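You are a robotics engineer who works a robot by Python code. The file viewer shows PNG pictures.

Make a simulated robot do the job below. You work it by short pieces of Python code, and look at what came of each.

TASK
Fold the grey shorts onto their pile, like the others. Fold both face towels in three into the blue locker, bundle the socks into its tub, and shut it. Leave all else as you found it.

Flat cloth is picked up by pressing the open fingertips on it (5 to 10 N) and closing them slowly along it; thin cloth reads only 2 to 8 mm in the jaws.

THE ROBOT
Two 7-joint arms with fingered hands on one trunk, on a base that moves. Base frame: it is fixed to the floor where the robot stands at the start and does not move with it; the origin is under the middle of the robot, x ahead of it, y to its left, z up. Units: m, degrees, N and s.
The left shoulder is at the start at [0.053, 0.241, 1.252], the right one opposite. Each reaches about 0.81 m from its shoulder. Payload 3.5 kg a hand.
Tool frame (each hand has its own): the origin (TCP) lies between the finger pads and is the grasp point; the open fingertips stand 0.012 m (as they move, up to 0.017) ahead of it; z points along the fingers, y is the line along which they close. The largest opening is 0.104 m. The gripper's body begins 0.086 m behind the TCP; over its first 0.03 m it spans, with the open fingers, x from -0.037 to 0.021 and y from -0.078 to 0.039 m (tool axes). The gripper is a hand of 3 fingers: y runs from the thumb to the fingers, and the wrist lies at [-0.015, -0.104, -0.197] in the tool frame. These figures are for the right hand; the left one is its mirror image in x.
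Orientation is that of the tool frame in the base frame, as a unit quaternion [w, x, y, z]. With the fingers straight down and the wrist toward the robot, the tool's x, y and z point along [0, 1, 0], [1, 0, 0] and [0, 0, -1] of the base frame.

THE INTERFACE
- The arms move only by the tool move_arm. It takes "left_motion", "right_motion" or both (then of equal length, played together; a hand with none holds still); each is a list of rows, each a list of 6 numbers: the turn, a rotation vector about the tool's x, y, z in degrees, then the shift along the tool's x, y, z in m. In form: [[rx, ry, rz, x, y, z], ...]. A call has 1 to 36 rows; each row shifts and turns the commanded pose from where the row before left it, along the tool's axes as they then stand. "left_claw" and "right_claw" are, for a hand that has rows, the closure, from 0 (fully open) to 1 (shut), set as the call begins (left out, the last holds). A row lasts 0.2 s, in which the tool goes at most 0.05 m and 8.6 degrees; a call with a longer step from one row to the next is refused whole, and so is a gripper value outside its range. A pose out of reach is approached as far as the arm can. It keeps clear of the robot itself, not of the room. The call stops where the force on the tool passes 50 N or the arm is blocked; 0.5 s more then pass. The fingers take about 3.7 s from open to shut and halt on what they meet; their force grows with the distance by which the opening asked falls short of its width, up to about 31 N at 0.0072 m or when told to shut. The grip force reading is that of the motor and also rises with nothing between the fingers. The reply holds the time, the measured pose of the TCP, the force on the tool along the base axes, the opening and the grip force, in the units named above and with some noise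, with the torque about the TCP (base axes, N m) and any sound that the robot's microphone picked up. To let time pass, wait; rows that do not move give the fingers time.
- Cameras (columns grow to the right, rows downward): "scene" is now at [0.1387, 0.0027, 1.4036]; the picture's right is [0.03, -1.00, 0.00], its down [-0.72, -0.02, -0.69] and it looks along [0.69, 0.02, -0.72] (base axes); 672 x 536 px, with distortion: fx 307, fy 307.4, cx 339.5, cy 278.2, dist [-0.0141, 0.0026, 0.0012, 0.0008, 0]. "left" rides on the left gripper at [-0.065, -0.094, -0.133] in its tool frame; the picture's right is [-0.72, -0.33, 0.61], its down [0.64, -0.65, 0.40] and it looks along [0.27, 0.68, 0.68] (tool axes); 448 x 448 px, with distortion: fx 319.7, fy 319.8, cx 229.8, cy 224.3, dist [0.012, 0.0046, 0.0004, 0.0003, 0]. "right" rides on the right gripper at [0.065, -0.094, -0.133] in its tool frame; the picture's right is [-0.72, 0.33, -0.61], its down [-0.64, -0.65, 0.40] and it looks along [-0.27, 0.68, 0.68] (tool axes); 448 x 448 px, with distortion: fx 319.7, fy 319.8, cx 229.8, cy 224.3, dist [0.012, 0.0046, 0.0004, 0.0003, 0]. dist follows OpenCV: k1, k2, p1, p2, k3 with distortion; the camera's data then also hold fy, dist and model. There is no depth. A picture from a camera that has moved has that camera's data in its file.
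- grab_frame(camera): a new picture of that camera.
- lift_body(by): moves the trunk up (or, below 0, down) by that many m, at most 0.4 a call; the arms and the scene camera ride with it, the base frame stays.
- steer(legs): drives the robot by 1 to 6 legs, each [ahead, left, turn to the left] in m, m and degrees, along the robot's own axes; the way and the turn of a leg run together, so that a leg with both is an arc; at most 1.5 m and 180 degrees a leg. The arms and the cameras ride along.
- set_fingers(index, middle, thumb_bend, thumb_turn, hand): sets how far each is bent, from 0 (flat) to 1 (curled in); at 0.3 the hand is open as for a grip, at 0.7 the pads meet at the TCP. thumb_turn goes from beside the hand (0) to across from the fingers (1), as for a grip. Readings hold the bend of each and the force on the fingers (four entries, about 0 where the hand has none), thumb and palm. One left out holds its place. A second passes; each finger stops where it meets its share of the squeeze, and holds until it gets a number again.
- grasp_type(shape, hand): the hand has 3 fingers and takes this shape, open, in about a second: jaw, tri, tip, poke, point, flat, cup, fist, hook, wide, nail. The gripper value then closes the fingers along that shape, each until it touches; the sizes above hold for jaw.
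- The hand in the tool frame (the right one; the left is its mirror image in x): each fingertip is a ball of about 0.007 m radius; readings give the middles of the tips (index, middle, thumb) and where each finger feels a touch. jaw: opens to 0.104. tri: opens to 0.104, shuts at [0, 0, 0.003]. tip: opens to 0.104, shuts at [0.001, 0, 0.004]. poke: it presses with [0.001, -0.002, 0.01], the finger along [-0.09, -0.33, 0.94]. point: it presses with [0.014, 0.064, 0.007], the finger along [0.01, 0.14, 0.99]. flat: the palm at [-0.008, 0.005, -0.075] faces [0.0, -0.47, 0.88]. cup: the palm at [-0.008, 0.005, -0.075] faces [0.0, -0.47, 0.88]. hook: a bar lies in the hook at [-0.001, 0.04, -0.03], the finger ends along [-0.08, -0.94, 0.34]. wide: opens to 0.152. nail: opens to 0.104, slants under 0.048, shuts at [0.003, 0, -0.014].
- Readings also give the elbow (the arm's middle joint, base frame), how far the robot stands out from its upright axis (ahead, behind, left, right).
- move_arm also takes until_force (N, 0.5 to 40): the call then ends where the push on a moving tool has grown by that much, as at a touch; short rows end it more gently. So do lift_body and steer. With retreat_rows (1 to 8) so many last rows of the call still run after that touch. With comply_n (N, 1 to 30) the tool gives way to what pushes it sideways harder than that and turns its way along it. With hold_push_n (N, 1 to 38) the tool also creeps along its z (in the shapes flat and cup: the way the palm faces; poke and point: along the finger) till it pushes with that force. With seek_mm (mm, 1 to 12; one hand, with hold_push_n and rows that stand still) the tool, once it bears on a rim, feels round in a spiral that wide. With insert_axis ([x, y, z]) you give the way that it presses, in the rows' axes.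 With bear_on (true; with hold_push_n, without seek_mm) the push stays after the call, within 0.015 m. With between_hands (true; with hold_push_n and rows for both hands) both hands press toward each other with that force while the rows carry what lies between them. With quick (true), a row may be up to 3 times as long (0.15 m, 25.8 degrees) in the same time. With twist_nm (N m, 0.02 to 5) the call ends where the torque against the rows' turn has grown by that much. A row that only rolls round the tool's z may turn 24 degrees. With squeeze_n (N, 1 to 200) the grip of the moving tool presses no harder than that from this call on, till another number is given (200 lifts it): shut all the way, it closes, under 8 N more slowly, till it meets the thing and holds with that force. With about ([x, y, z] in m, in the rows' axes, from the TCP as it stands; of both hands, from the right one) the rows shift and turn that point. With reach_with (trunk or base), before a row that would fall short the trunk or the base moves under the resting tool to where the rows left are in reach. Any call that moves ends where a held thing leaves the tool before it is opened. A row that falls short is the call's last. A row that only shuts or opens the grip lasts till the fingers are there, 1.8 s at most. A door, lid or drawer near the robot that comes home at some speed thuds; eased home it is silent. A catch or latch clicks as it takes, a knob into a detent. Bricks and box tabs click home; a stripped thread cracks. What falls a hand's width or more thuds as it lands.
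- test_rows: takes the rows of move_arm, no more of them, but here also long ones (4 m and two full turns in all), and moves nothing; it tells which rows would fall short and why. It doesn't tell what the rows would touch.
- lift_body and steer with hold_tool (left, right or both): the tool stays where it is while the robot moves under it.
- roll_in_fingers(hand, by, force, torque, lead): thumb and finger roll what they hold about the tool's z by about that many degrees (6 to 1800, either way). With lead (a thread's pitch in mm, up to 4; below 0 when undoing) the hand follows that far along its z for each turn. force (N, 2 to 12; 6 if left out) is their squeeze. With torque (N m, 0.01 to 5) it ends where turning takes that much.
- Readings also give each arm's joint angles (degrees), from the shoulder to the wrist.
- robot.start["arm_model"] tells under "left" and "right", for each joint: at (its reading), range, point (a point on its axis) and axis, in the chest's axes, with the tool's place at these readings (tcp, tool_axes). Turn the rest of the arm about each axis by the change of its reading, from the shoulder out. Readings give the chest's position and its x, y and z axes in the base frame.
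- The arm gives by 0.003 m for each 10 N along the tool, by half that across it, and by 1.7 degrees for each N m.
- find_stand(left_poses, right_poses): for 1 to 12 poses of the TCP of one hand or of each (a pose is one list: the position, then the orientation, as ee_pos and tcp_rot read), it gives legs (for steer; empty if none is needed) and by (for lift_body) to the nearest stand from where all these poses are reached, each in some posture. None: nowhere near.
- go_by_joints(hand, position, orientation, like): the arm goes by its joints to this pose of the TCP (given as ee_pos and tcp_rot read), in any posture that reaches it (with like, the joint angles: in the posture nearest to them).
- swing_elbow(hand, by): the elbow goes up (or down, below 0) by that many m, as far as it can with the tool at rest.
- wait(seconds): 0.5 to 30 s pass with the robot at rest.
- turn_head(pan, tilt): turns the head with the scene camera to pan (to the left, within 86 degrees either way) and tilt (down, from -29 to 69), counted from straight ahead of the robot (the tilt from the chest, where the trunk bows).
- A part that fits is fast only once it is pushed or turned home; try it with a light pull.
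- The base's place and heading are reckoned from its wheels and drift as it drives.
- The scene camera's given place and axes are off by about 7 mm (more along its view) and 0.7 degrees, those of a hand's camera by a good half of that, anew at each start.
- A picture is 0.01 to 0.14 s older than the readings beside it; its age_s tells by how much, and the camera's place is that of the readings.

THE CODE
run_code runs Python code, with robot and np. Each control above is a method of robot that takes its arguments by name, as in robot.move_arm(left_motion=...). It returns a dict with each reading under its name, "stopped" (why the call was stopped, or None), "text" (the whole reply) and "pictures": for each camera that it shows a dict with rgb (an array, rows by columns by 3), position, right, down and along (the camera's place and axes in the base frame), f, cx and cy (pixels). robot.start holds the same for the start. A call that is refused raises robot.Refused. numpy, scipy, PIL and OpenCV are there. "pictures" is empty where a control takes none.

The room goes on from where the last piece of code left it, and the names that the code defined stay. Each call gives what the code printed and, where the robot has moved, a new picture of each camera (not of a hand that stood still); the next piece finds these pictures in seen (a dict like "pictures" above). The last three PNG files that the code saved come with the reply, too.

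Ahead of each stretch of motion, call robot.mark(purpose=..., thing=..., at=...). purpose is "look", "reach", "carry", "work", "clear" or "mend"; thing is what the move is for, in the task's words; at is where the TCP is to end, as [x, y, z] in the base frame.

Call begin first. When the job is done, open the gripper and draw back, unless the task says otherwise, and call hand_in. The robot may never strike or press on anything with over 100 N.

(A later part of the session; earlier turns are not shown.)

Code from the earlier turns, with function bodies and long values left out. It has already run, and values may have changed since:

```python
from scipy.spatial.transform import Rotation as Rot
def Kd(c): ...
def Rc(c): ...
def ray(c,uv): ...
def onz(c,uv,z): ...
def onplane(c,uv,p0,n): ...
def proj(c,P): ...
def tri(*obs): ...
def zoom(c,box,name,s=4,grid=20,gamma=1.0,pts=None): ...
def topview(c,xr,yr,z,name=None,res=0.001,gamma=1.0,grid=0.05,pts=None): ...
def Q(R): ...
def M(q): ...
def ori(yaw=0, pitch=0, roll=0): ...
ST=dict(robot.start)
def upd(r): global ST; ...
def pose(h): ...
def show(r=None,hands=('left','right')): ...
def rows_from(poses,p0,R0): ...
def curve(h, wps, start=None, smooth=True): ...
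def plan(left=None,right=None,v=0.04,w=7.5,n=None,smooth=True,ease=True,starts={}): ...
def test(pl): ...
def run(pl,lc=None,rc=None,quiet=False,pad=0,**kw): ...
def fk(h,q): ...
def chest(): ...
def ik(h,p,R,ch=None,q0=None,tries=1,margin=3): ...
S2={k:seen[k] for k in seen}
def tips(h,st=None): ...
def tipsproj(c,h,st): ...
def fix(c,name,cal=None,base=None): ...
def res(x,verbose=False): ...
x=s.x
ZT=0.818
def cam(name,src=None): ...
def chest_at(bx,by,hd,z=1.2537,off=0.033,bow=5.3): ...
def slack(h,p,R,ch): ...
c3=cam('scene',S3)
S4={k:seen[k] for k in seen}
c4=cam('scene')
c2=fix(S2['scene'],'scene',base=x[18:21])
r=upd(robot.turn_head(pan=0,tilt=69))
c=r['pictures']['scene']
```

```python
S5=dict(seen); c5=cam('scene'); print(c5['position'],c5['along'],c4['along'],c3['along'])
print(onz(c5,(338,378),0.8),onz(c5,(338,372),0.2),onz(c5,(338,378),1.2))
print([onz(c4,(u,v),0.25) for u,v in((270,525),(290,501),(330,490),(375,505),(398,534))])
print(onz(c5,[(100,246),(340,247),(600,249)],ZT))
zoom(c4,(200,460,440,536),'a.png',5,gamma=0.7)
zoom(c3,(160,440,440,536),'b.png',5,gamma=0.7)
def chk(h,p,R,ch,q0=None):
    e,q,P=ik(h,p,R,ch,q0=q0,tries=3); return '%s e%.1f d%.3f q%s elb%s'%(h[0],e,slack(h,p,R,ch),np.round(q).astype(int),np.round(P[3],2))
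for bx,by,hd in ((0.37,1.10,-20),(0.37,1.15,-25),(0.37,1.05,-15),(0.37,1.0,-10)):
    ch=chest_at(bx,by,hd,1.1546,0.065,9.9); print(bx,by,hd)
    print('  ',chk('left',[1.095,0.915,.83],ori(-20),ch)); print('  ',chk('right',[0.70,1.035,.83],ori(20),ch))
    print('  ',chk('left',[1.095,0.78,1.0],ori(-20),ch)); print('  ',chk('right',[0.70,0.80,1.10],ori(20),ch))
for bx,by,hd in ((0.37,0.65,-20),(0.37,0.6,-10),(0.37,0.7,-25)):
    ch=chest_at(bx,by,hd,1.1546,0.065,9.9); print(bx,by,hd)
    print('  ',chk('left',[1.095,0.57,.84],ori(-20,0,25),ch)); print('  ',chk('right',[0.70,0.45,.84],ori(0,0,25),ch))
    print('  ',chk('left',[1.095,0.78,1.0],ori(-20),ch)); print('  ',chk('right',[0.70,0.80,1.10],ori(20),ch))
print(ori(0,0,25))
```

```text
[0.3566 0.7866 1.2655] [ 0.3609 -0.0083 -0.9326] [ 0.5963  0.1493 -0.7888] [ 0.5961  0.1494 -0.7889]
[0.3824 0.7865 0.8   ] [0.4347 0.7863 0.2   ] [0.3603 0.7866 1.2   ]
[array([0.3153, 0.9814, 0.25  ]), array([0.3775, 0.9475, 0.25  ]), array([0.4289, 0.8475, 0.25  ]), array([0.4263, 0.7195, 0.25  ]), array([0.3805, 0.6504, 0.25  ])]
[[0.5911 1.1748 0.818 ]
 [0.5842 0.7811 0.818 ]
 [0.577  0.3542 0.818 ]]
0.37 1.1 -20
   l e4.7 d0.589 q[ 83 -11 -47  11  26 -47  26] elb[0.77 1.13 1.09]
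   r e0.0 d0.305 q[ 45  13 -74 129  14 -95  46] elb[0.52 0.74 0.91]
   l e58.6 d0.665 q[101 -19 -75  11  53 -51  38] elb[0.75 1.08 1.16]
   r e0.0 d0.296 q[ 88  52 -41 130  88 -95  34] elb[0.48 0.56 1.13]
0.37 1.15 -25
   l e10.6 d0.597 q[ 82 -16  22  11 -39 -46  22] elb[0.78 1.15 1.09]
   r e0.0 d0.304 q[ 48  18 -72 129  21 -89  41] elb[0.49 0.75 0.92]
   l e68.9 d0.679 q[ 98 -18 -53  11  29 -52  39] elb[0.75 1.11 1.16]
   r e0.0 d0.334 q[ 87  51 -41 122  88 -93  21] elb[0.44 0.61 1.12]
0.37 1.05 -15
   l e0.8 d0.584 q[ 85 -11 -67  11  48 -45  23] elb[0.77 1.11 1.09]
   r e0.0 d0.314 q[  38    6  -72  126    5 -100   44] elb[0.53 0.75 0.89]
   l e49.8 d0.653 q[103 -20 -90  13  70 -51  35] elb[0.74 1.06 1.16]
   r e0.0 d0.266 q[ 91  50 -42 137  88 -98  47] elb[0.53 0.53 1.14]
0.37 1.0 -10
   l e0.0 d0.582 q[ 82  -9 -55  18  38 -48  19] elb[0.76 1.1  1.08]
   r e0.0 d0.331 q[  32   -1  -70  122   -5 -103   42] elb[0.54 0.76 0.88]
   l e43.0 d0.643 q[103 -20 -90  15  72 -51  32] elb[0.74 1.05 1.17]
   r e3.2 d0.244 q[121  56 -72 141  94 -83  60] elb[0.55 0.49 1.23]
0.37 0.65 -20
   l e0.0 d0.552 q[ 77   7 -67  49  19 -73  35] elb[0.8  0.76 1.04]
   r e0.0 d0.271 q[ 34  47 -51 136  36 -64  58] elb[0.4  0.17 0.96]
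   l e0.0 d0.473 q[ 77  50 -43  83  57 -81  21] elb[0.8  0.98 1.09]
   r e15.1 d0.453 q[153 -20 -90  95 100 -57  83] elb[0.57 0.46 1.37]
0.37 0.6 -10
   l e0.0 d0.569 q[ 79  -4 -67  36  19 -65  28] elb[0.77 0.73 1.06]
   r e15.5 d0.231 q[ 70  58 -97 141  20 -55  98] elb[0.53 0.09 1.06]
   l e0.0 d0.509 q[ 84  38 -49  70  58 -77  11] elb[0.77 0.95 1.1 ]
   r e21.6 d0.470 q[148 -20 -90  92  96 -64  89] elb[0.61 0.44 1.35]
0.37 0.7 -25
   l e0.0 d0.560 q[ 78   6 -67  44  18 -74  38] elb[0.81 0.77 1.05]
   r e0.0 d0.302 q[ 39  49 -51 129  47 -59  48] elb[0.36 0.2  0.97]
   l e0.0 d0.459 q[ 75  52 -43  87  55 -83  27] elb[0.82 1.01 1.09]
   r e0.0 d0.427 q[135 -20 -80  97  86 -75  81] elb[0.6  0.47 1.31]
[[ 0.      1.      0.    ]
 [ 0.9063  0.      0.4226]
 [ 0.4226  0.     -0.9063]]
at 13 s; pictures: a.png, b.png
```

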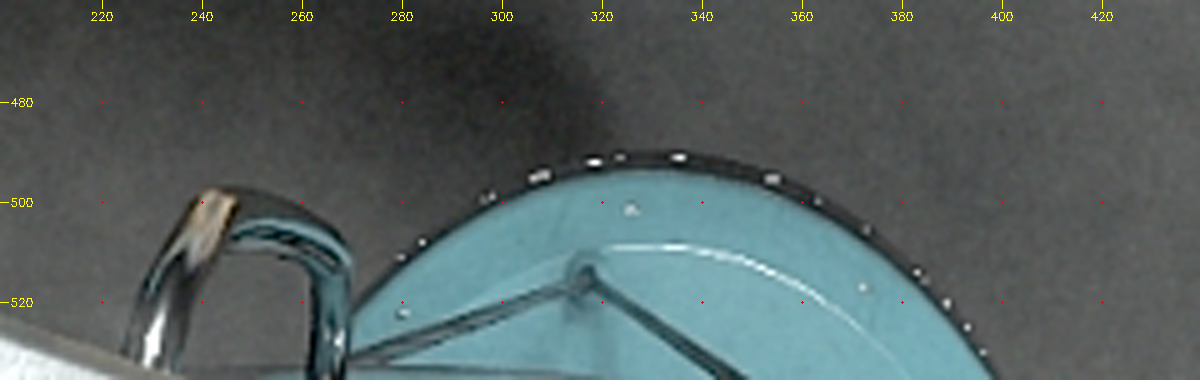

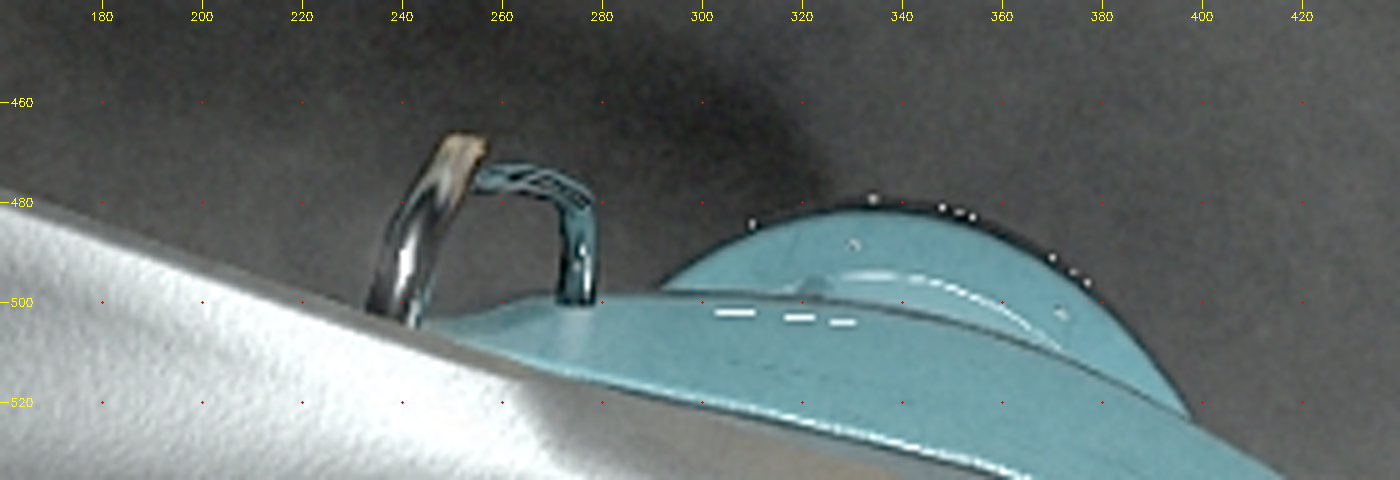

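```python
def base(): return np.array(ST['robot x, y, heading'],float)
def Rz(a): return Rot.from_euler('z',a,degrees=True).as_matrix()
def to_now(stand,p,R):
    b=base(); A=Rz(b[2]-stand[2]); return A@(np.array(p)-[stand[0],stand[1],0])+[b[0],b[1],0], A@R
def tstand(stand,left=None,right=None,verbose=True):
    kw={}
    for h,w in(('left',left),('right',right)):
        if w is not None: kw[h+'_motion']=rows_from([to_now(stand,p,R) for p,R in w],*pose(h))
    r=robot.test_rows(**kw); t='\n'.join(l for l in r['text'].split('\n') if 'fingertips at' not in l)
    if verbose: print(stand,t)
    return t
def legs_to(*stands):
    b=base(); out=[]
    for s in stands:
        d=Rz(-b[2])@np.r_[np.array(s[:2])-b[:2],0]; th=np.radians(s[2]-b[2])
        if abs(th)>1e-4:
            V=np.array([[np.sin(th),-(1-np.cos(th))],[1-np.cos(th),np.sin(th)]])/th; u=np.linalg.solve(V,d[:2])
        else: u=d[:2]
        out.append([round(float(u[0]),4),round(float(u[1]),4),round(float(s[2]-b[2]),2)]); b=np.array(s,float)
    return out
for st in ((0.38,1.10,-25),(0.38,1.15,-30),(0.38,1.15,-35),(0.38,1.20,-40),(0.38,1.10,-35)):
    tstand(st,left=[([1.095,0.915,.90],ori(-25)),([1.095,0.915,.825],ori(-25)),([1.095,0.88,.93],ori(-25,10)),([1.095,0.80,.99],ori(-25,20))],
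             right=[([0.70,1.035,.90],ori(20)),([0.70,1.035,.825],ori(20)),([0.70,0.98,1.0],ori(20,10)),([0.70,0.84,1.10],ori(10,20))])
for st in ((0.38,0.72,-25),(0.38,0.80,-30),(0.38,0.75,-35),(0.38,0.85,-40),(0.38,0.68,-20)):
    tstand(st,left=[([1.095,0.80,.99],ori(-25,20)),([1.095,0.62,.95],ori(-25,10,10)),([1.095,0.57,.84],ori(-25,0,25))],
             right=[([0.70,0.84,1.10],ori(10,20)),([0.70,0.53,1.03],ori(0,10,10)),([0.70,0.45,.84],ori(-5,0,20))])
```

```text
(0.38, 1.1, -25) right hand would fall short: row 1, 2, 3, 4 (row 1: joint 4 at its end (1 is at the shoulder); short by 0.308 m and 21.0 degrees; the last pose is in reach with the trunk moved by -0.1 m; with reach_with the robot looks for a place from which the rows are in reach)
(0.38, 1.15, -30) right hand would fall short: row 1, 2, 3 (row 1: joint 4 at its end (1 is at the shoulder); short by 0.269 m and 23.0 degrees; another posture of the arm reaches the last pose; with reach_with the robot looks for a place from which the rows are in reach)
(0.38, 1.15, -35) right hand would fall short: row 1, 2, 3 (row 1: joint 4 at its end (1 is at the shoulder); short by 0.299 m and 27.0 degrees; another posture of the arm reaches the last pose; with reach_with the robot looks for a place from which the rows are in reach)
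(0.38, 1.2, -40) every row is in reach
(0.38, 1.1, -35) right hand would fall short: row 1, 2, 3, 4 (row 1: joint 4 at its end (1 is at the shoulder); short by 0.363 m and 29.0 degrees; another posture of the arm reaches the last pose; with reach_with the robot looks for a place from which the rows are in reach)
(0.38, 0.72, -25) right hand would fall short: row 1, 2, 3 (row 1: joint 4 at its end (1 is at the shoulder); short by 0.556 m and 16.0 degrees; another posture of the arm reaches the last pose; with reach_with the robot looks for a place from which the rows are in reach)
(0.38, 0.8, -30) left hand would fall short: row 3 (row 3: the arm is stretched; short by 0.008 m and 1.0 degrees; the last pose is in reach with the trunk moved by -0.1 m; with reach_with the robot looks for a place from which the rows are in reach)
right hand would fall short: row 1, 2 (row 1: joint 4 at its end (1 is at the shoulder); short by 0.504 m and 19.0 degrees; another posture of the arm reaches the last pose; with reach_with the robot looks for a place from which the rows are in reach)
(0.38, 0.75, -35) right hand would fall short: row 1, 2, 3 (row 1: joint 4 at its end (1 is at the shoulder); short by 0.577 m and 25.0 degrees; another posture of the arm reaches the last pose; with reach_with the robot looks for a place from which the rows are in reach)
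(0.38, 0.85, -40) right hand would fall short: row 1, 2 (row 1: joint 4 at its end (1 is at the shoulder); short by 0.507 m and 28.0 degrees; another posture of the arm reaches the last pose; with reach_with the robot looks for a place from which the rows are in reach)
(0.38, 0.68, -20) right hand would fall short: row 1, 2, 3 (row 1: joint 4 at its end (1 is at the shoulder); short by 0.568 m and 13.0 degrees; another posture of the arm reaches the last pose; with reach_with the robot looks for a place from which the rows are in reach)
at 13 s; pictures: scene
```

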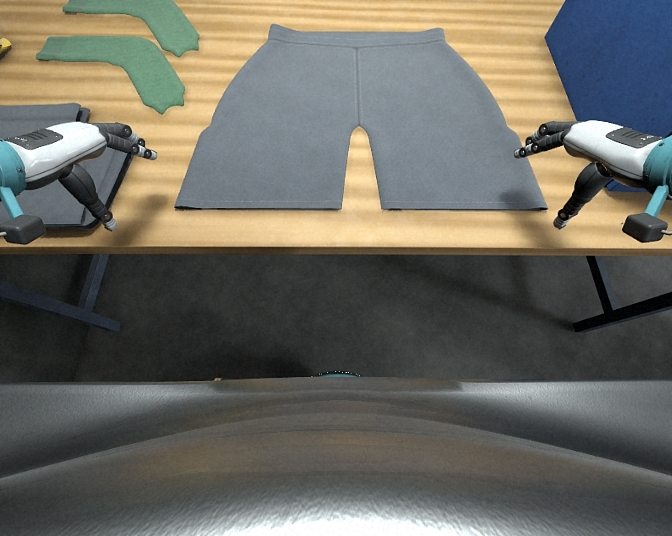

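```python
def from_robot(stand,f,l,z): return Rz(stand[2])@[f,l,z]+[stand[0],stand[1],0]
def roll(R,a,axis='x'): return Rot.from_euler(axis,a,degrees=True).as_matrix()@R
for hd,ya in ((-48,1.19),(-45,1.18),(-52,1.20),(-48,1.22)):
  A=(0.365,ya,hd); dy=0.29
  Lw=[([1.09,0.915,.90],ori(-35)),([1.09,0.915,.825],ori(-35)),([1.09,0.885,.92],ori(-35,10)),([1.09,0.575+dy,.87],roll(ori(-35),10)),([1.09,0.565+dy,.84],roll(ori(-35),20))]
  Rw=[(from_robot(A,0.50,-0.10,0.92),ori(hd+45)),([0.70,1.035,.90],ori(20)),([0.70,1.035,.825],ori(20)),([0.70,0.99,.98],roll(ori(15),10)),([0.70,0.885,1.07],roll(ori(10),20)),([0.70,0.45+dy,.85],roll(ori(0),22))]
  tstand(A,left=[(from_robot(A,0.55,0.28,0.92),ori(hd))]+Lw,right=Rw)
  ch=chest_at(*A,1.1546,0.065,9.9)
  print([round(slack('left',p,R,ch),3) for p,R in Lw],[round(slack('right',p,R,ch),3) for p,R in Rw])
```

```text
(0.365, 1.19, -48) left hand would fall short: row 6 (row 6: the arm is stretched; short by 0.02 m and 6.0 degrees; the last pose is in reach with the trunk moved by -0.15 m; with reach_with the robot looks for a place from which the rows are in reach)
[np.float64(0.514), np.float64(0.527), np.float64(0.5), np.float64(0.57), np.float64(0.607)] [np.float64(0.358), np.float64(0.369), np.float64(0.387), np.float64(0.364), np.float64(0.41), np.float64(0.488)]
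(0.365, 1.18, -45) left hand would fall short: row 6 (row 6: the arm is stretched; short by 0.025 m and 8.0 degrees; the last pose is in reach with the trunk moved by -0.2 m; with reach_with the robot looks for a place from which the rows are in reach)
[np.float64(0.52), np.float64(0.533), np.float64(0.505), np.float64(0.576), np.float64(0.612)] [np.float64(0.358), np.float64(0.358), np.float64(0.377), np.float64(0.351), np.float64(0.393), np.float64(0.47)]
(0.365, 1.2, -52) left hand would fall short: row 6 (row 6: the arm is stretched; short by 0.011 m and 4.0 degrees; the last pose is in reach with the trunk moved by -0.15 m; with reach_with the robot looks for a place from which the rows are in reach)
[np.float64(0.505), np.float64(0.518), np.float64(0.491), np.float64(0.561), np.float64(0.598)] [np.float64(0.358), np.float64(0.384), np.float64(0.401), np.float64(0.383), np.float64(0.432), np.float64(0.512)]
(0.365, 1.22, -48) left hand would fall short: row 5, 6 (row 5: the arm is stretched; short by 0.006 m and 2.0 degrees; the last pose is in reach with the trunk moved by -0.1 m; with reach_with the robot looks for a place from which the rows are in reach)
[np.float64(0.532), np.float64(0.545), np.float64(0.519), np.float64(0.591), np.float64(0.628)] [np.float64(0.358), np.float64(0.369), np.float64(0.387), np.float64(0.37), np.float64(0.424), np.float64(0.508)]
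at 13 s; pictures: scene
```

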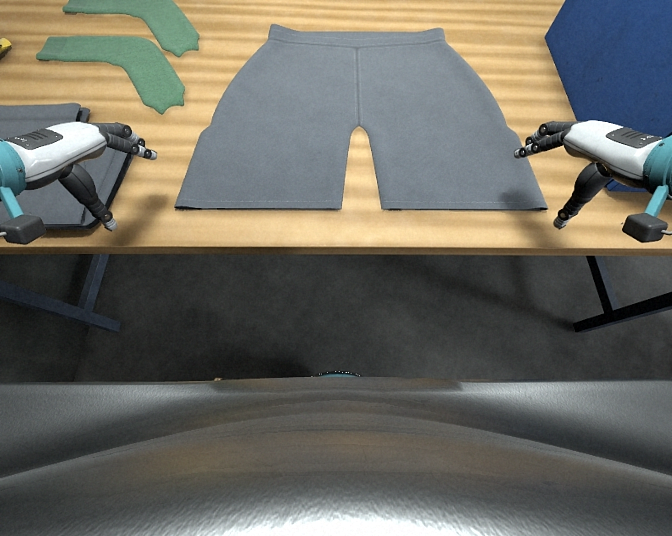

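```python
A=(0.37,1.15,-48); dy=0.30
Lw=[([1.09,0.915,.90],ori(-35)),([1.09,0.915,.825],ori(-35)),([1.09,0.885,.92],ori(-35,10)),([1.09,0.575+dy,.87],roll(ori(-35),10)),([1.09,0.565+dy,.84],roll(ori(-35),20))]
Rw=[(from_robot(A,0.50,-0.10,0.92),ori(0)),([0.70,1.035,.90],ori(20)),([0.70,1.035,.825],ori(20)),([0.70,0.99,.98],roll(ori(15),10)),([0.70,0.885,1.07],roll(ori(10),20)),([0.70,0.45+dy,.85],roll(ori(0),22))]
t=tstand(A,left=[(from_robot(A,0.55,0.28,0.92),ori(-48))]+Lw,right=Rw)
if 'every row' in t:
    robot.mark(purpose='reach', thing='grey shorts', at=[0.89,1.02,0.90])
    r=upd(robot.turn_head(pan=25,tilt=52))
    lg=legs_to(A); print(lg)
    r=upd(robot.steer(legs=lg)); show(r)
```

```text
(0.37, 1.15, -48) right hand would fall short: row 2, 3 (row 2: the arm would meet the robot's body; short by 0.01 m and 1.0 degrees; another posture of the arm reaches the last pose; with reach_with the robot looks for a place from which the rows are in reach)
at 13 s; pictures: scene
```

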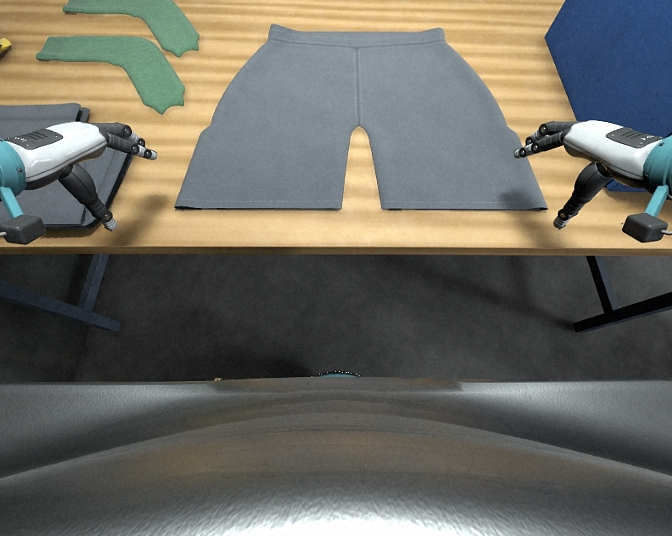

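```python
def wps(A,dy,yr):
    Lw=[(from_robot(A,0.55,0.28,0.92),ori(-48)),([1.09,0.915,.90],ori(-35)),([1.09,0.915,.825],ori(-35)),([1.09,0.885,.92],ori(-35,10)),([1.09,0.575+dy,.87],roll(ori(-35),10)),([1.09,0.565+dy,.84],roll(ori(-35),18))]
    Rw=[(from_robot(A,0.50,-0.10,0.92),ori(0)),([0.70,1.035,.90],ori(yr)),([0.70,1.035,.825],ori(yr)),([0.70,0.99,.98],roll(ori(15),10)),([0.70,0.885,1.07],roll(ori(10),20)),([0.70,0.45+dy,.85],roll(ori(0),22))]
    return Lw,Rw
for A in ((0.37,1.17,-48),(0.37,1.18,-48),(0.37,1.18,-50)):
  for yr in (10,25):
    Lw,Rw=wps(A,0.315,yr); print(yr,end=' '); tstand(A,left=Lw,right=Rw)
```

```text
10 (0.37, 1.17, -48) every row is in reach
25 (0.37, 1.17, -48) every row is in reach
10 (0.37, 1.18, -48) every row is in reach
25 (0.37, 1.18, -48) every row is in reach
10 (0.37, 1.18, -50) every row is in reach
25 (0.37, 1.18, -50) every row is in reach
at 13 s; pictures: scene
```

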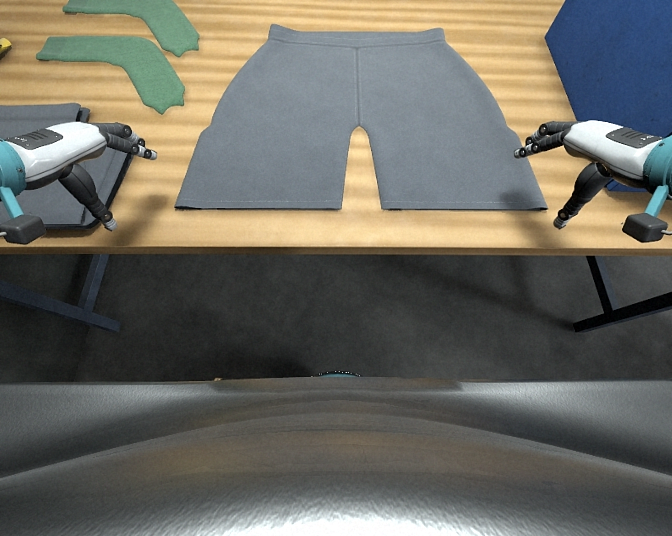

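```python
A=(0.368,1.18,-49)
robot.mark(purpose='reach', thing='grey shorts', at=[0.89,1.04,0.90])
r=upd(robot.turn_head(pan=22,tilt=52))
lg=legs_to(A); print(lg)
r=upd(robot.steer(legs=lg)); show(r); print(r['text'][:200])
```

```text
[[-0.0121, 0.4394, -48.4]]
t 16.9 stopped: None | base [0.3717, 1.1835, -48.4] chest [0.4143, 1.1375, 1.1544] 
  left [0.8893, 1.0556, 0.8991] [0.083, 0.979, 0.187, 0.016] F [-0.3, 0.5, 0.0] gap 0.1036 grip 0.1 ff [0.1, 0.0, 0.1, 0.0, 0.1, 0.1] q [32.9, 88.8, -40.1, 135.3, 45.5, -39.8, 44.3] elb [0.85, 1.46, 1.137]
  right [0.4413, 0.656, 0.9004] [0.075, 0.855, 0.511, 0.044] F [0.1, -0.1, 0.3] gap 0.1036 grip 0.0 ff [0.0, 0.0, 0.0, 0.0, 0.0, 0.1] q [27.1, 88.9, -34.5, 135.6, 44.7, -39.7, 45.2] elb [0.041, 0.74, 1.137]
time: 16.9
left_ee_pos: [0.8893, 1.0556, 0.8991]
left_tcp_rot: [0.083, 0.979, 0.187, 0.016]
left_force: [-0.3, 0.5, 0.0]
left_torque: [-0.05, -0.05, 0.01]
left_finger_gap: 0.1036
left_grip_force: 0.1
at 17 s; pictures: scene, right, left
```

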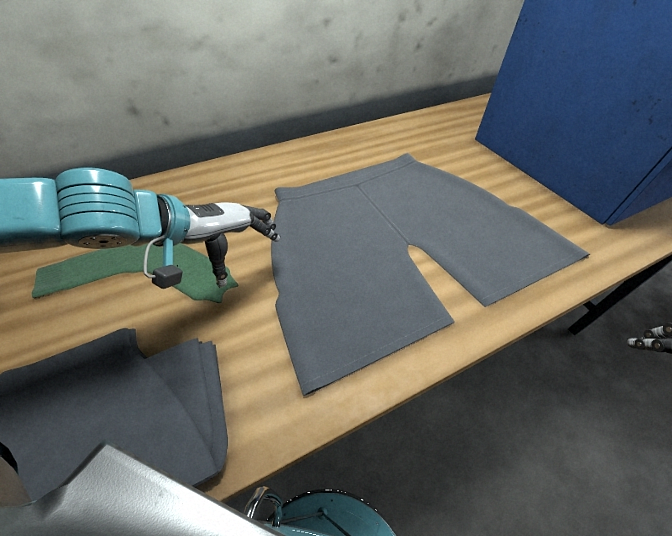

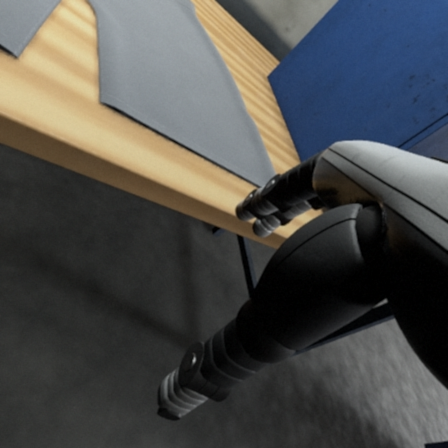

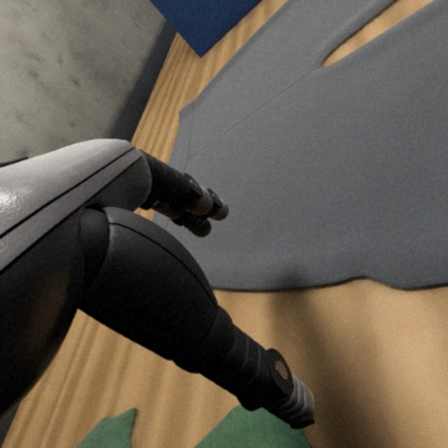

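```python
S6=dict(seen); c6=cam('scene')
topview(c6,(0.55,1.25),(0.25,1.5),0.82,'a.png',res=0.001,grid=0.05,gamma=0.8);
topview(cam('left'),(0.75,1.25),(0.45,1.2),0.82,'b.png',res=0.001,grid=0.05,gamma=0.8);
for n,uv in dict(hemLo=(303,396),hemLi=(454,322),hemRi=(485,306),hemRo=(590,256),crotch=(410,244),waistT=(358,184)).items(): print(n,onz(c6,uv,0.82))
print(onz(cam('left'),(323,66),0.82), onz(cam('right'),(101,103),0.82))
```

```text
hemLo [0.6595 1.0592 0.82  ]
hemLi [0.6576 0.7763 0.82  ]
hemRi [0.6583 0.7044 0.82  ]
hemRo [0.6532 0.4222 0.82  ]
crotch [0.8476 0.7366 0.82  ]
waistT [1.0816 0.7329 0.82  ]
[0.8433 0.7461 0.82  ] [0.6589 0.7056 0.82  ]
at 17 s; pictures: a.png, b.png
```

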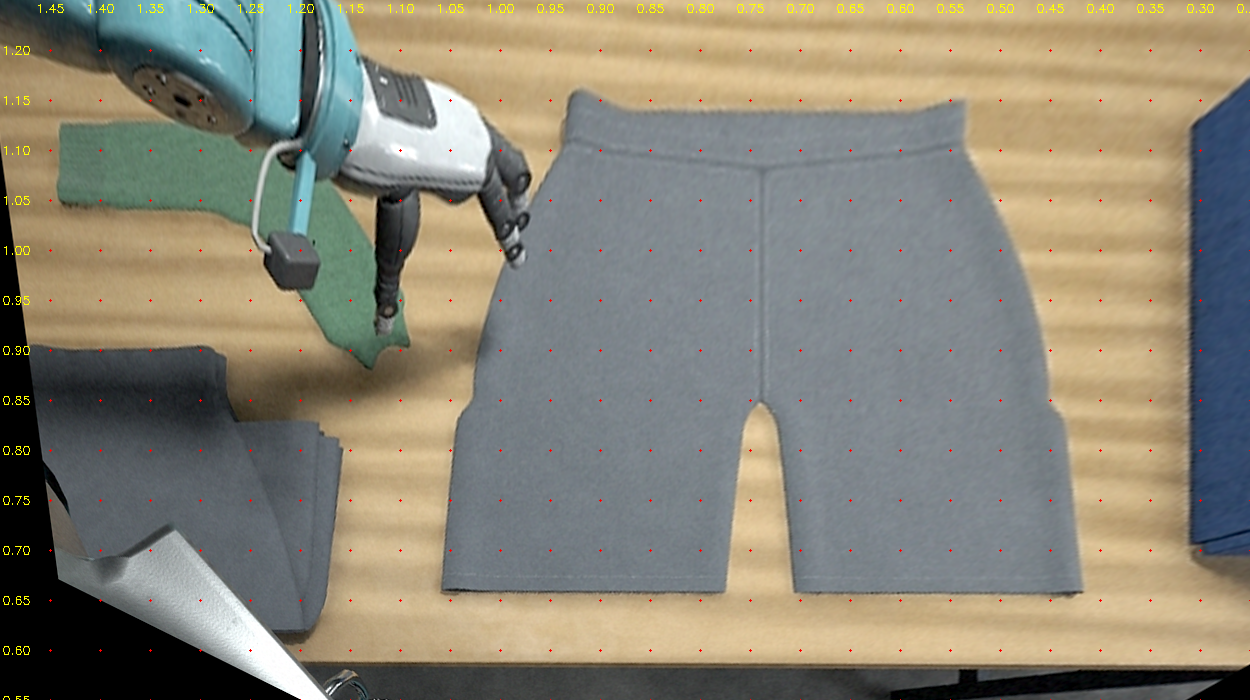

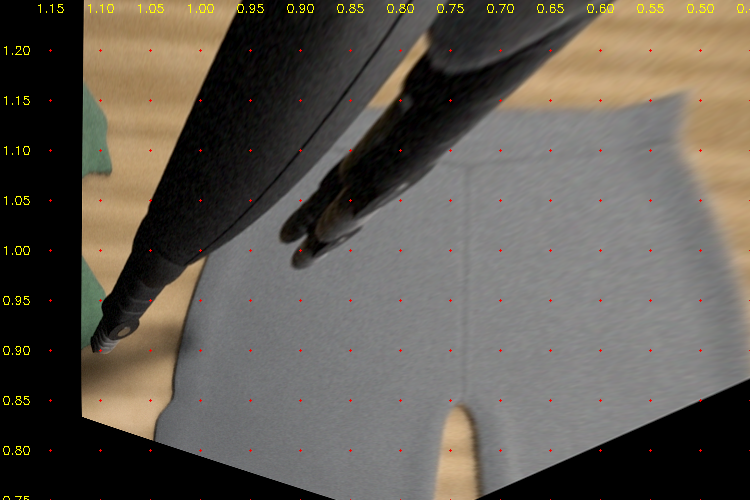

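```python
gL=np.array([1.092,0.917,0.846]); gR=np.array([0.702,1.031,0.846]); RL=ori(-28); RR=ori(8)
pl=plan(left=[([0.97,1.02,0.91],ori(-50,5)),([1.075,0.93,0.895],RL),(gL,RL)],
        right=[([0.66,0.83,0.92],ori(-5,3)),([0.702,1.01,0.895],RR),(gR,RR)])
r=test(pl)
if 'every row' in r['text']:
    robot.mark(purpose='reach', thing='grey shorts', at=gL.tolist())
    r=run(pl,lc=0.55,rc=0.55); print(ST['left_fingertips'],ST['right_fingertips'])
```

```text
15 rows: every row is in reach
left fingertips at the last pose, as now bent (base frame): [[1.139, 0.884, 0.844], [1.148, 0.898, 0.843], [1.039, 0.944, 0.845]]
right fingertips at the last pose, as now bent (base frame): [[0.759, 1.044, 0.843], [0.762, 1.027, 0.842], [0.644, 1.022, 0.844]]
t 20.3 stopped: None | base [0.3716, 1.1834, -48.3] chest [0.4132, 1.1366, 1.1539] 
  left [1.0907, 0.9159, 0.8471] [0.0, 0.858, 0.514, -0.002] F [-0.2, -0.4, -0.5] gap 0.0454 grip 0.1 ff [0.0, 0.1, 0.0, 0.1, 0.0, 0.0] q [64.8, 35.8, -44.3, 67.9, 32.2, -69.4, 40.6] elb [0.873, 1.224, 1.02]
  right [0.7015, 1.03, 0.8452] [0.001, 0.656, 0.755, 0.0] F [-0.2, 0.3, 0.1] gap 0.0468 grip 0.1 ff [0.0, 0.1, 0.0, 0.1, 0.0, 0.1] q [56.9, 0.4, -78.1, 112.4, 26.8, -84.8, 38.7] elb [0.416, 0.812, 0.949]
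  extra {"left joints allow a turn about the tool's z of": [60.0, -60.0], "right joints allow a turn about the tool's z of": [50.0, -120.0]}
[[-0.0055, 0.0302, 0.0039], [0.011, 0.0308, 0.0045], [0.0008, -0.0311, 0.002]] [[0.0064, 0.0296, 0.0039], [-0.0113, 0.0307, 0.0049], [0.0002, -0.0313, 0.0028]]
at 20 s; pictures: scene, right, left
```

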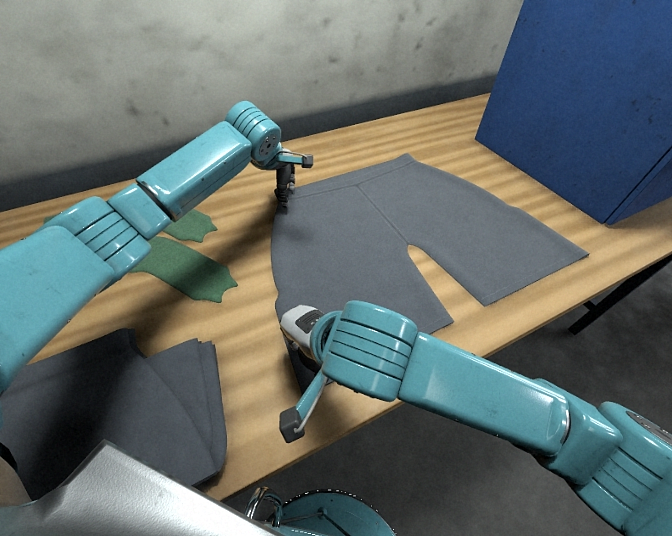

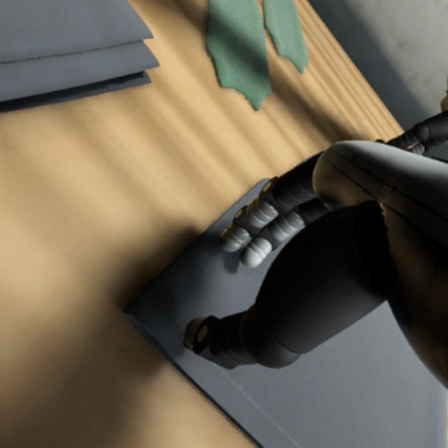

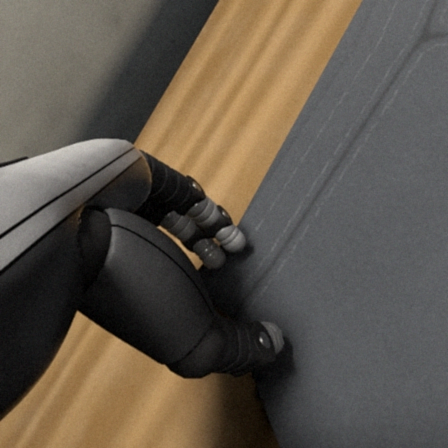

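```python
robot.mark(purpose='reach', thing='grey shorts', at=[1.092,0.917,0.832])
rows=[[1,0,0,0,0,0.005],[1,0,0,0,0,0.005]]
print(rows_from([(np.zeros(3),ori(0,2))],np.zeros(3),ori(0,0)))
rx=rows_from([(np.zeros(3),ori(0,1))],np.zeros(3),ori(0,0))[0][0]
rows=[[rx,0,0,0,0,0.005],[rx,0,0,0,0,0.004]]+[[0]*6]*4
r=upd(robot.move_arm(left_motion=rows,right_motion=rows,hold_push_n=7)); show(r)
```

```text
[[-2.0, 0.0, 0.0, 0.0, 0.0, 0.0]]
t 21.8 stopped: None | base [0.3716, 1.1834, -48.3] chest [0.4123, 1.137, 1.154] 
  left [1.0912, 0.9157, 0.8348] [0.015, 0.858, 0.513, 0.007] F [0.4, 1.0, 7.8] gap 0.0462 grip 0.1 ff [0.1, 0.0, 0.1, 0.0, 0.1, 0.0] q [62.7, 35.9, -44.5, 68.5, 29.8, -66.5, 42.3] elb [0.87, 1.228, 1.012]
  right [0.7015, 1.0305, 0.8345] [0.01, 0.656, 0.755, 0.011] F [0.1, 0.0, 6.6] gap 0.0465 grip 0.2 ff [0.0, 0.0, 0.1, 0.0, 0.0, 0.1] q [55.3, 1.7, -79.1, 112.3, 24.5, -81.8, 38.6] elb [0.407, 0.811, 0.942]
  extra {'left_mean force': [0.37, 0.44, 8.07], 'right_mean force': [-0.2, 0.06, 8.92], "left joints allow a turn about the tool's z of": [60.0, -60.0], "right joints allow a turn about the tool's z of": [50.0, -130.0]}
at 22 s; pictures: scene, right, left
```

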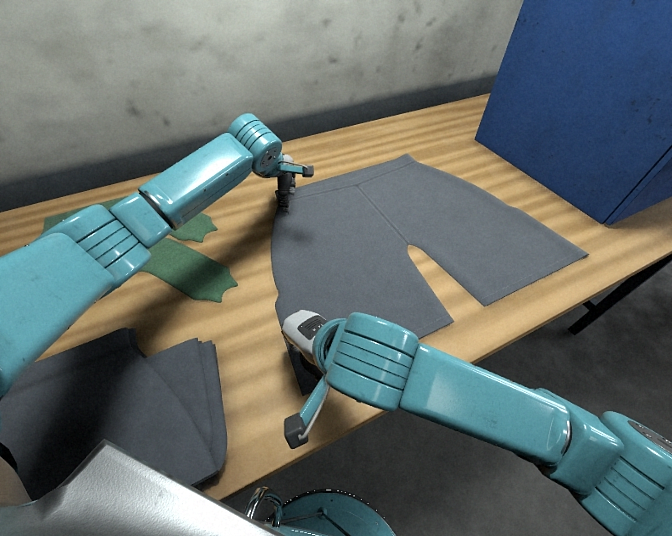

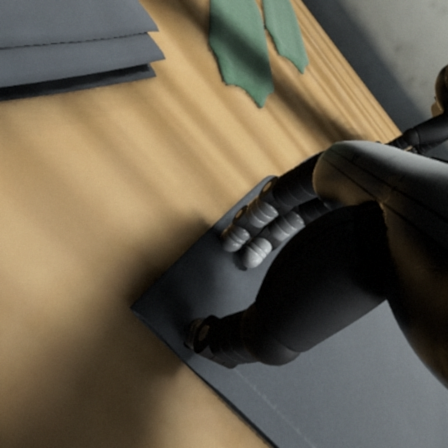

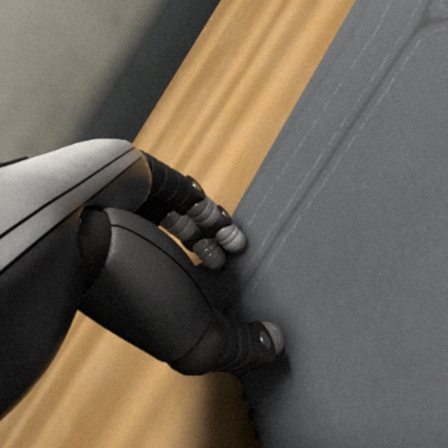

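```python
robot.mark(purpose='reach', thing='grey shorts', at=[1.078,0.924,0.834])
n=8
r=upd(robot.move_arm(left_motion=[[0,0,0,0,-0.002,0]]*n+[[0]*6]*3,right_motion=[[0,0,0,0,0.002,0]]*n+[[0]*6]*3,left_claw=1,right_claw=1,hold_push_n=7)); show(r)
print(ST['left_fingertips'],ST['right_fingertips'])
```

```text
t 24.5 stopped: None | base [0.3715, 1.1834, -48.3] chest [0.4121, 1.1369, 1.154] 
  left [1.0767, 0.9232, 0.835] [0.017, 0.858, 0.513, 0.007] F [-1.6, 0.0, 6.6] gap 0.0 grip 31.9 ff [0.0, 0.1, 0.0, 0.0, 0.0, 0.0] q [60.0, 38.1, -44.0, 74.8, 29.0, -68.7, 45.2] elb [0.869, 1.243, 1.006]
  right [0.7173, 1.0328, 0.8348] [0.011, 0.655, 0.755, 0.013] F [-0.3, -0.2, 5.4] gap 0.0 grip 31.3 ff [0.0, 0.1, 0.0, 0.1, 0.1, 0.0] q [55.9, -0.5, -78.7, 108.6, 24.7, -80.4, 37.7] elb [0.417, 0.818, 0.945]
  extra {'left_mean force': [0.31, -0.25, 6.95], 'right_mean force': [-0.44, -0.4, 6.19], "left joints allow a turn about the tool's z of": [70.0, -70.0], "right joints allow a turn about the tool's z of": [50.0, -120.0]}
[[-0.0061, 0.0019, 0.0046], [0.0095, 0.0013, 0.0028], [0.0002, -0.0122, 0.0042]] [[0.0067, 0.0017, 0.0041], [-0.011, 0.004, 0.0036], [0.0004, -0.0106, 0.0042]]
at 25 s; pictures: scene, right, left
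```

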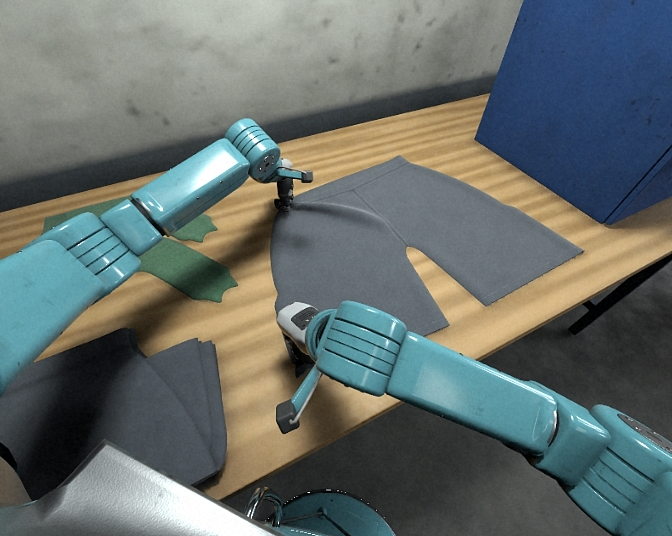

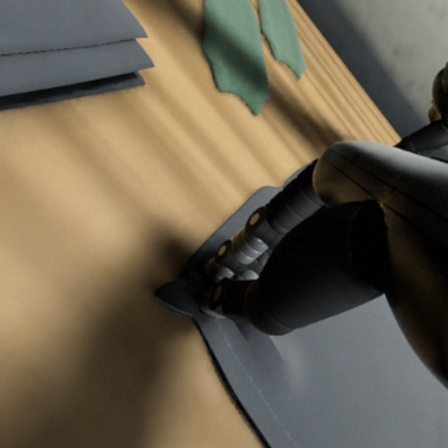

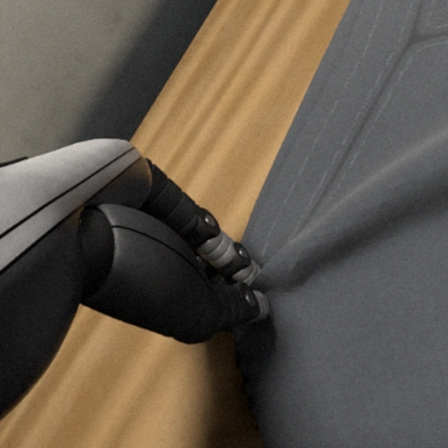

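```python
S7=dict(seen)
topview(cam('scene'),(0.55,1.25),(0.25,1.5),0.82,'a.png',res=0.001,grid=0.05,gamma=0.8);
robot.mark(purpose='work', thing='grey shorts', at=[1.078,0.885,0.93])
pl=plan(left=[([1.077,0.915,0.875],ori(-29,3)),([1.076,0.89,0.925],ori(-32,6))],
        right=[([0.717,1.02,0.90],roll(ori(8,2),3)),([0.716,0.975,0.985],roll(ori(8,2),10))],v=0.03)
r=test(pl)
if 'every row' in r['text']: r=run(pl)
```

```text
7 rows: every row is in reach
left fingertips at the last pose, as now bent (base frame): [[1.075, 0.884, 0.916], [1.083, 0.898, 0.917], [1.067, 0.896, 0.915]]
right fingertips at the last pose, as now bent (base frame): [[0.717, 0.982, 0.98], [0.722, 0.965, 0.977], [0.705, 0.974, 0.978]]
t 26.4 stopped: None | base [0.3715, 1.1834, -48.3] chest [0.4133, 1.1367, 1.1542] 
  left [1.076, 0.8901, 0.9202] [0.043, 0.873, 0.485, 0.028] F [-1.3, 0.2, -0.8] gap 0.0 grip 30.9 ff [0.0, 0.0, 0.1, 0.0, 0.1, 0.0] q [68.3, 36.0, -43.0, 77.2, 29.7, -75.2, 40.8] elb [0.878, 1.219, 1.035]
  right [0.7167, 0.9744, 0.9827] [-0.045, 0.655, 0.75, 0.079] F [0.8, -0.1, 0.1] gap 0.0 grip 31.2 ff [0.0, 0.0, 0.0, 0.0, 0.1, 0.0] q [68.4, 3.0, -57.1, 113.8, 50.8, -89.5, 35.1] elb [0.43, 0.769, 1.006]
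  extra {"left joints allow a turn about the tool's z of": [70.0, -70.0], "right joints allow a turn about the tool's z of": [130.0, -140.0]}
at 26 s; pictures: scene, right, left, a.png
```

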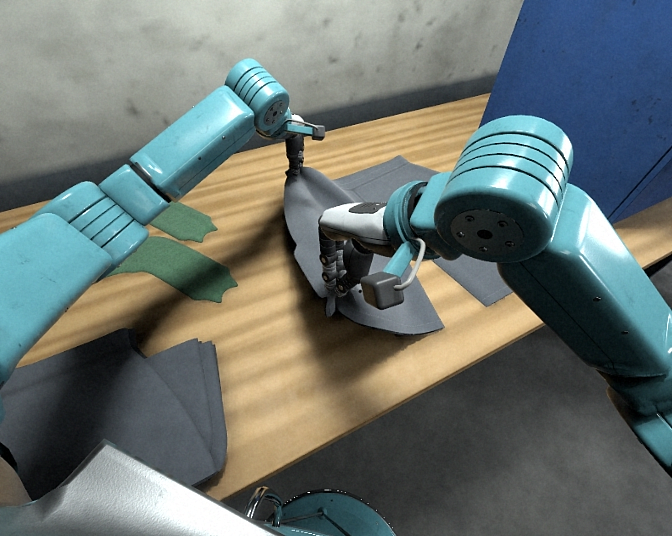

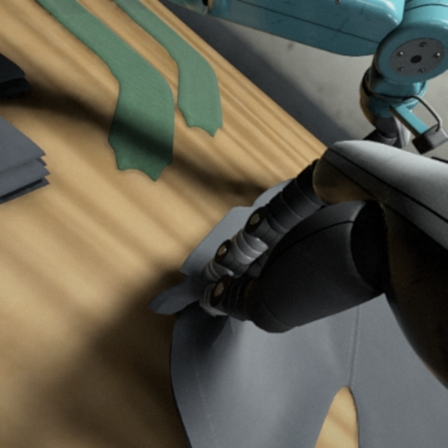

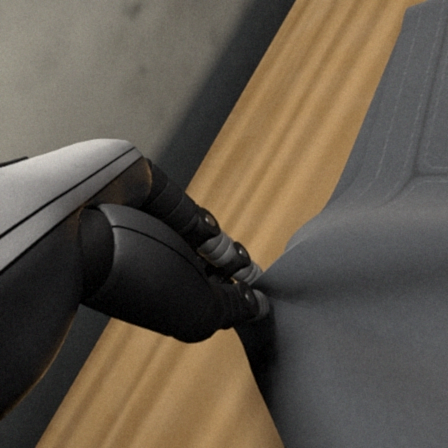

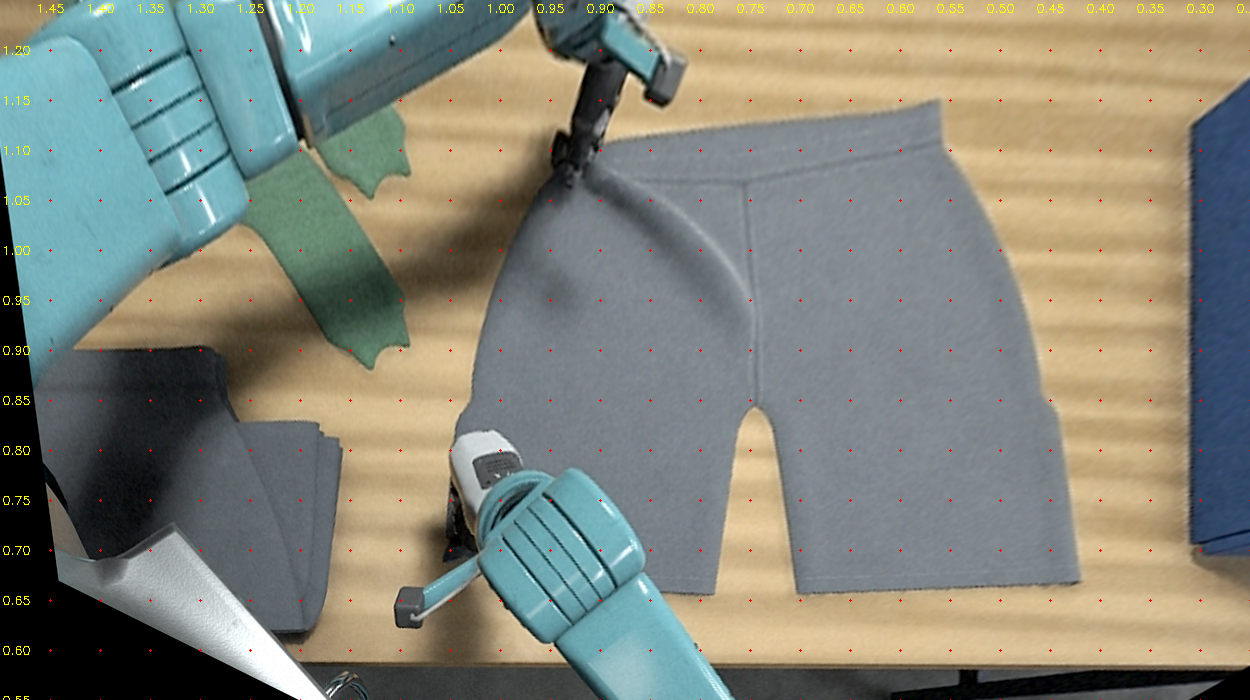

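```python
robot.mark(purpose='work', thing='grey shorts', at=[1.076,0.635,0.935])
pl=plan(left=[([1.076,0.875,0.935],ori(-38,6))], right=[([0.717,0.90,1.06],roll(ori(5,2),20))],v=0.035)
r=test(pl)
if 'every row' in r['text']:
    r=run(pl,quiet=True)
    b=base(); r=upd(robot.steer(legs=legs_to((0.37,b[1]-0.24,b[2])))); show(r)
```

```text
5 rows: every row is in reach
left fingertips at the last pose, as now bent (base frame): [[1.075, 0.869, 0.931], [1.084, 0.882, 0.932], [1.067, 0.882, 0.93]]
right fingertips at the last pose, as now bent (base frame): [[0.718, 0.908, 1.058], [0.718, 0.89, 1.053], [0.706, 0.901, 1.056]]
t 30.3 stopped: None | base [0.369, 0.9492, -48.4] chest [0.4138, 0.902, 1.1545] 
  left [1.0766, 0.6399, 0.9345] [0.045, 0.897, 0.439, 0.022] F [-2.3, 0.0, -0.6] gap 0.0 grip 30.7 ff [0.0, 0.0, 0.0, 0.0, 0.0, 0.1] q [71.0, 34.8, -42.7, 73.7, 34.1, -72.8, 33.5] elb [0.88, 0.975, 1.044]
  right [0.7171, 0.6656, 1.0592] [-0.105, 0.669, 0.722, 0.14] F [2.0, 0.6, -0.3] gap 0.0 grip 31.1 ff [0.0, 0.0, 0.1, 0.0, 0.0, 0.0] q [78.4, 11.8, -47.7, 105.2, 71.5, -85.7, 32.8] elb [0.407, 0.487, 1.059]
at 30 s; pictures: scene, right, left
```

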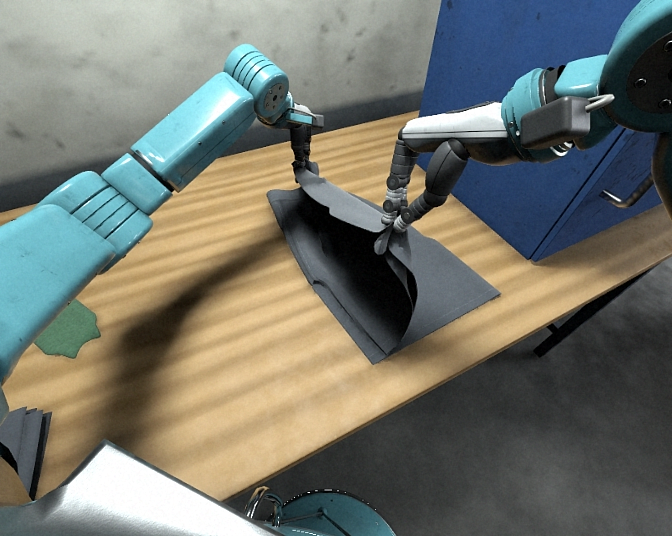

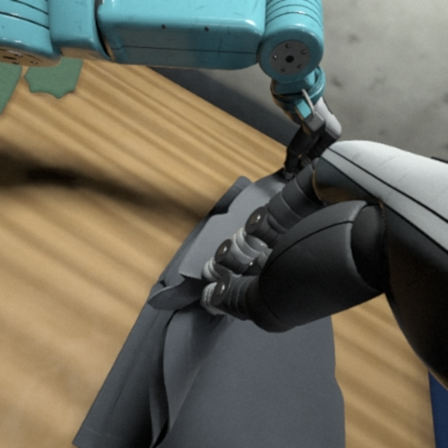

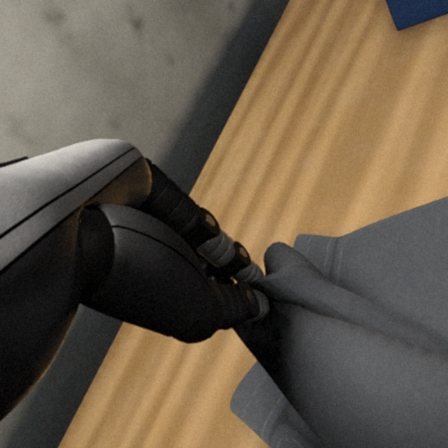

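```python
c=cam('scene')
topview(c,(0.55,1.25),(0.25,1.0),0.82,'a.png',res=0.001,grid=0.05,gamma=0.7);
zoom(seen['left'],(200,180,448,448),'b.png',3,gamma=0.7)
print(onz(c,(501,294),0.82),onz(c,(374,363),0.82),onz(c,(267,191),0.83),onz(c,(312,283),0.82), onz(c,(531,259),0.826))
print(onz(cam('left'),(297,237),0.826),onz(cam('left'),(338,236),0.82))
```

```text
[0.6645 0.4236 0.82  ] [0.6559 0.7034 0.82  ] [1.144  0.7157 0.83  ] [0.8458 0.7276 0.82  ] [0.6992 0.3111 0.826 ]
[1.1402 0.569  0.826 ] [1.1041 0.56   0.82  ]
at 30 s; pictures: a.png, b.png
```

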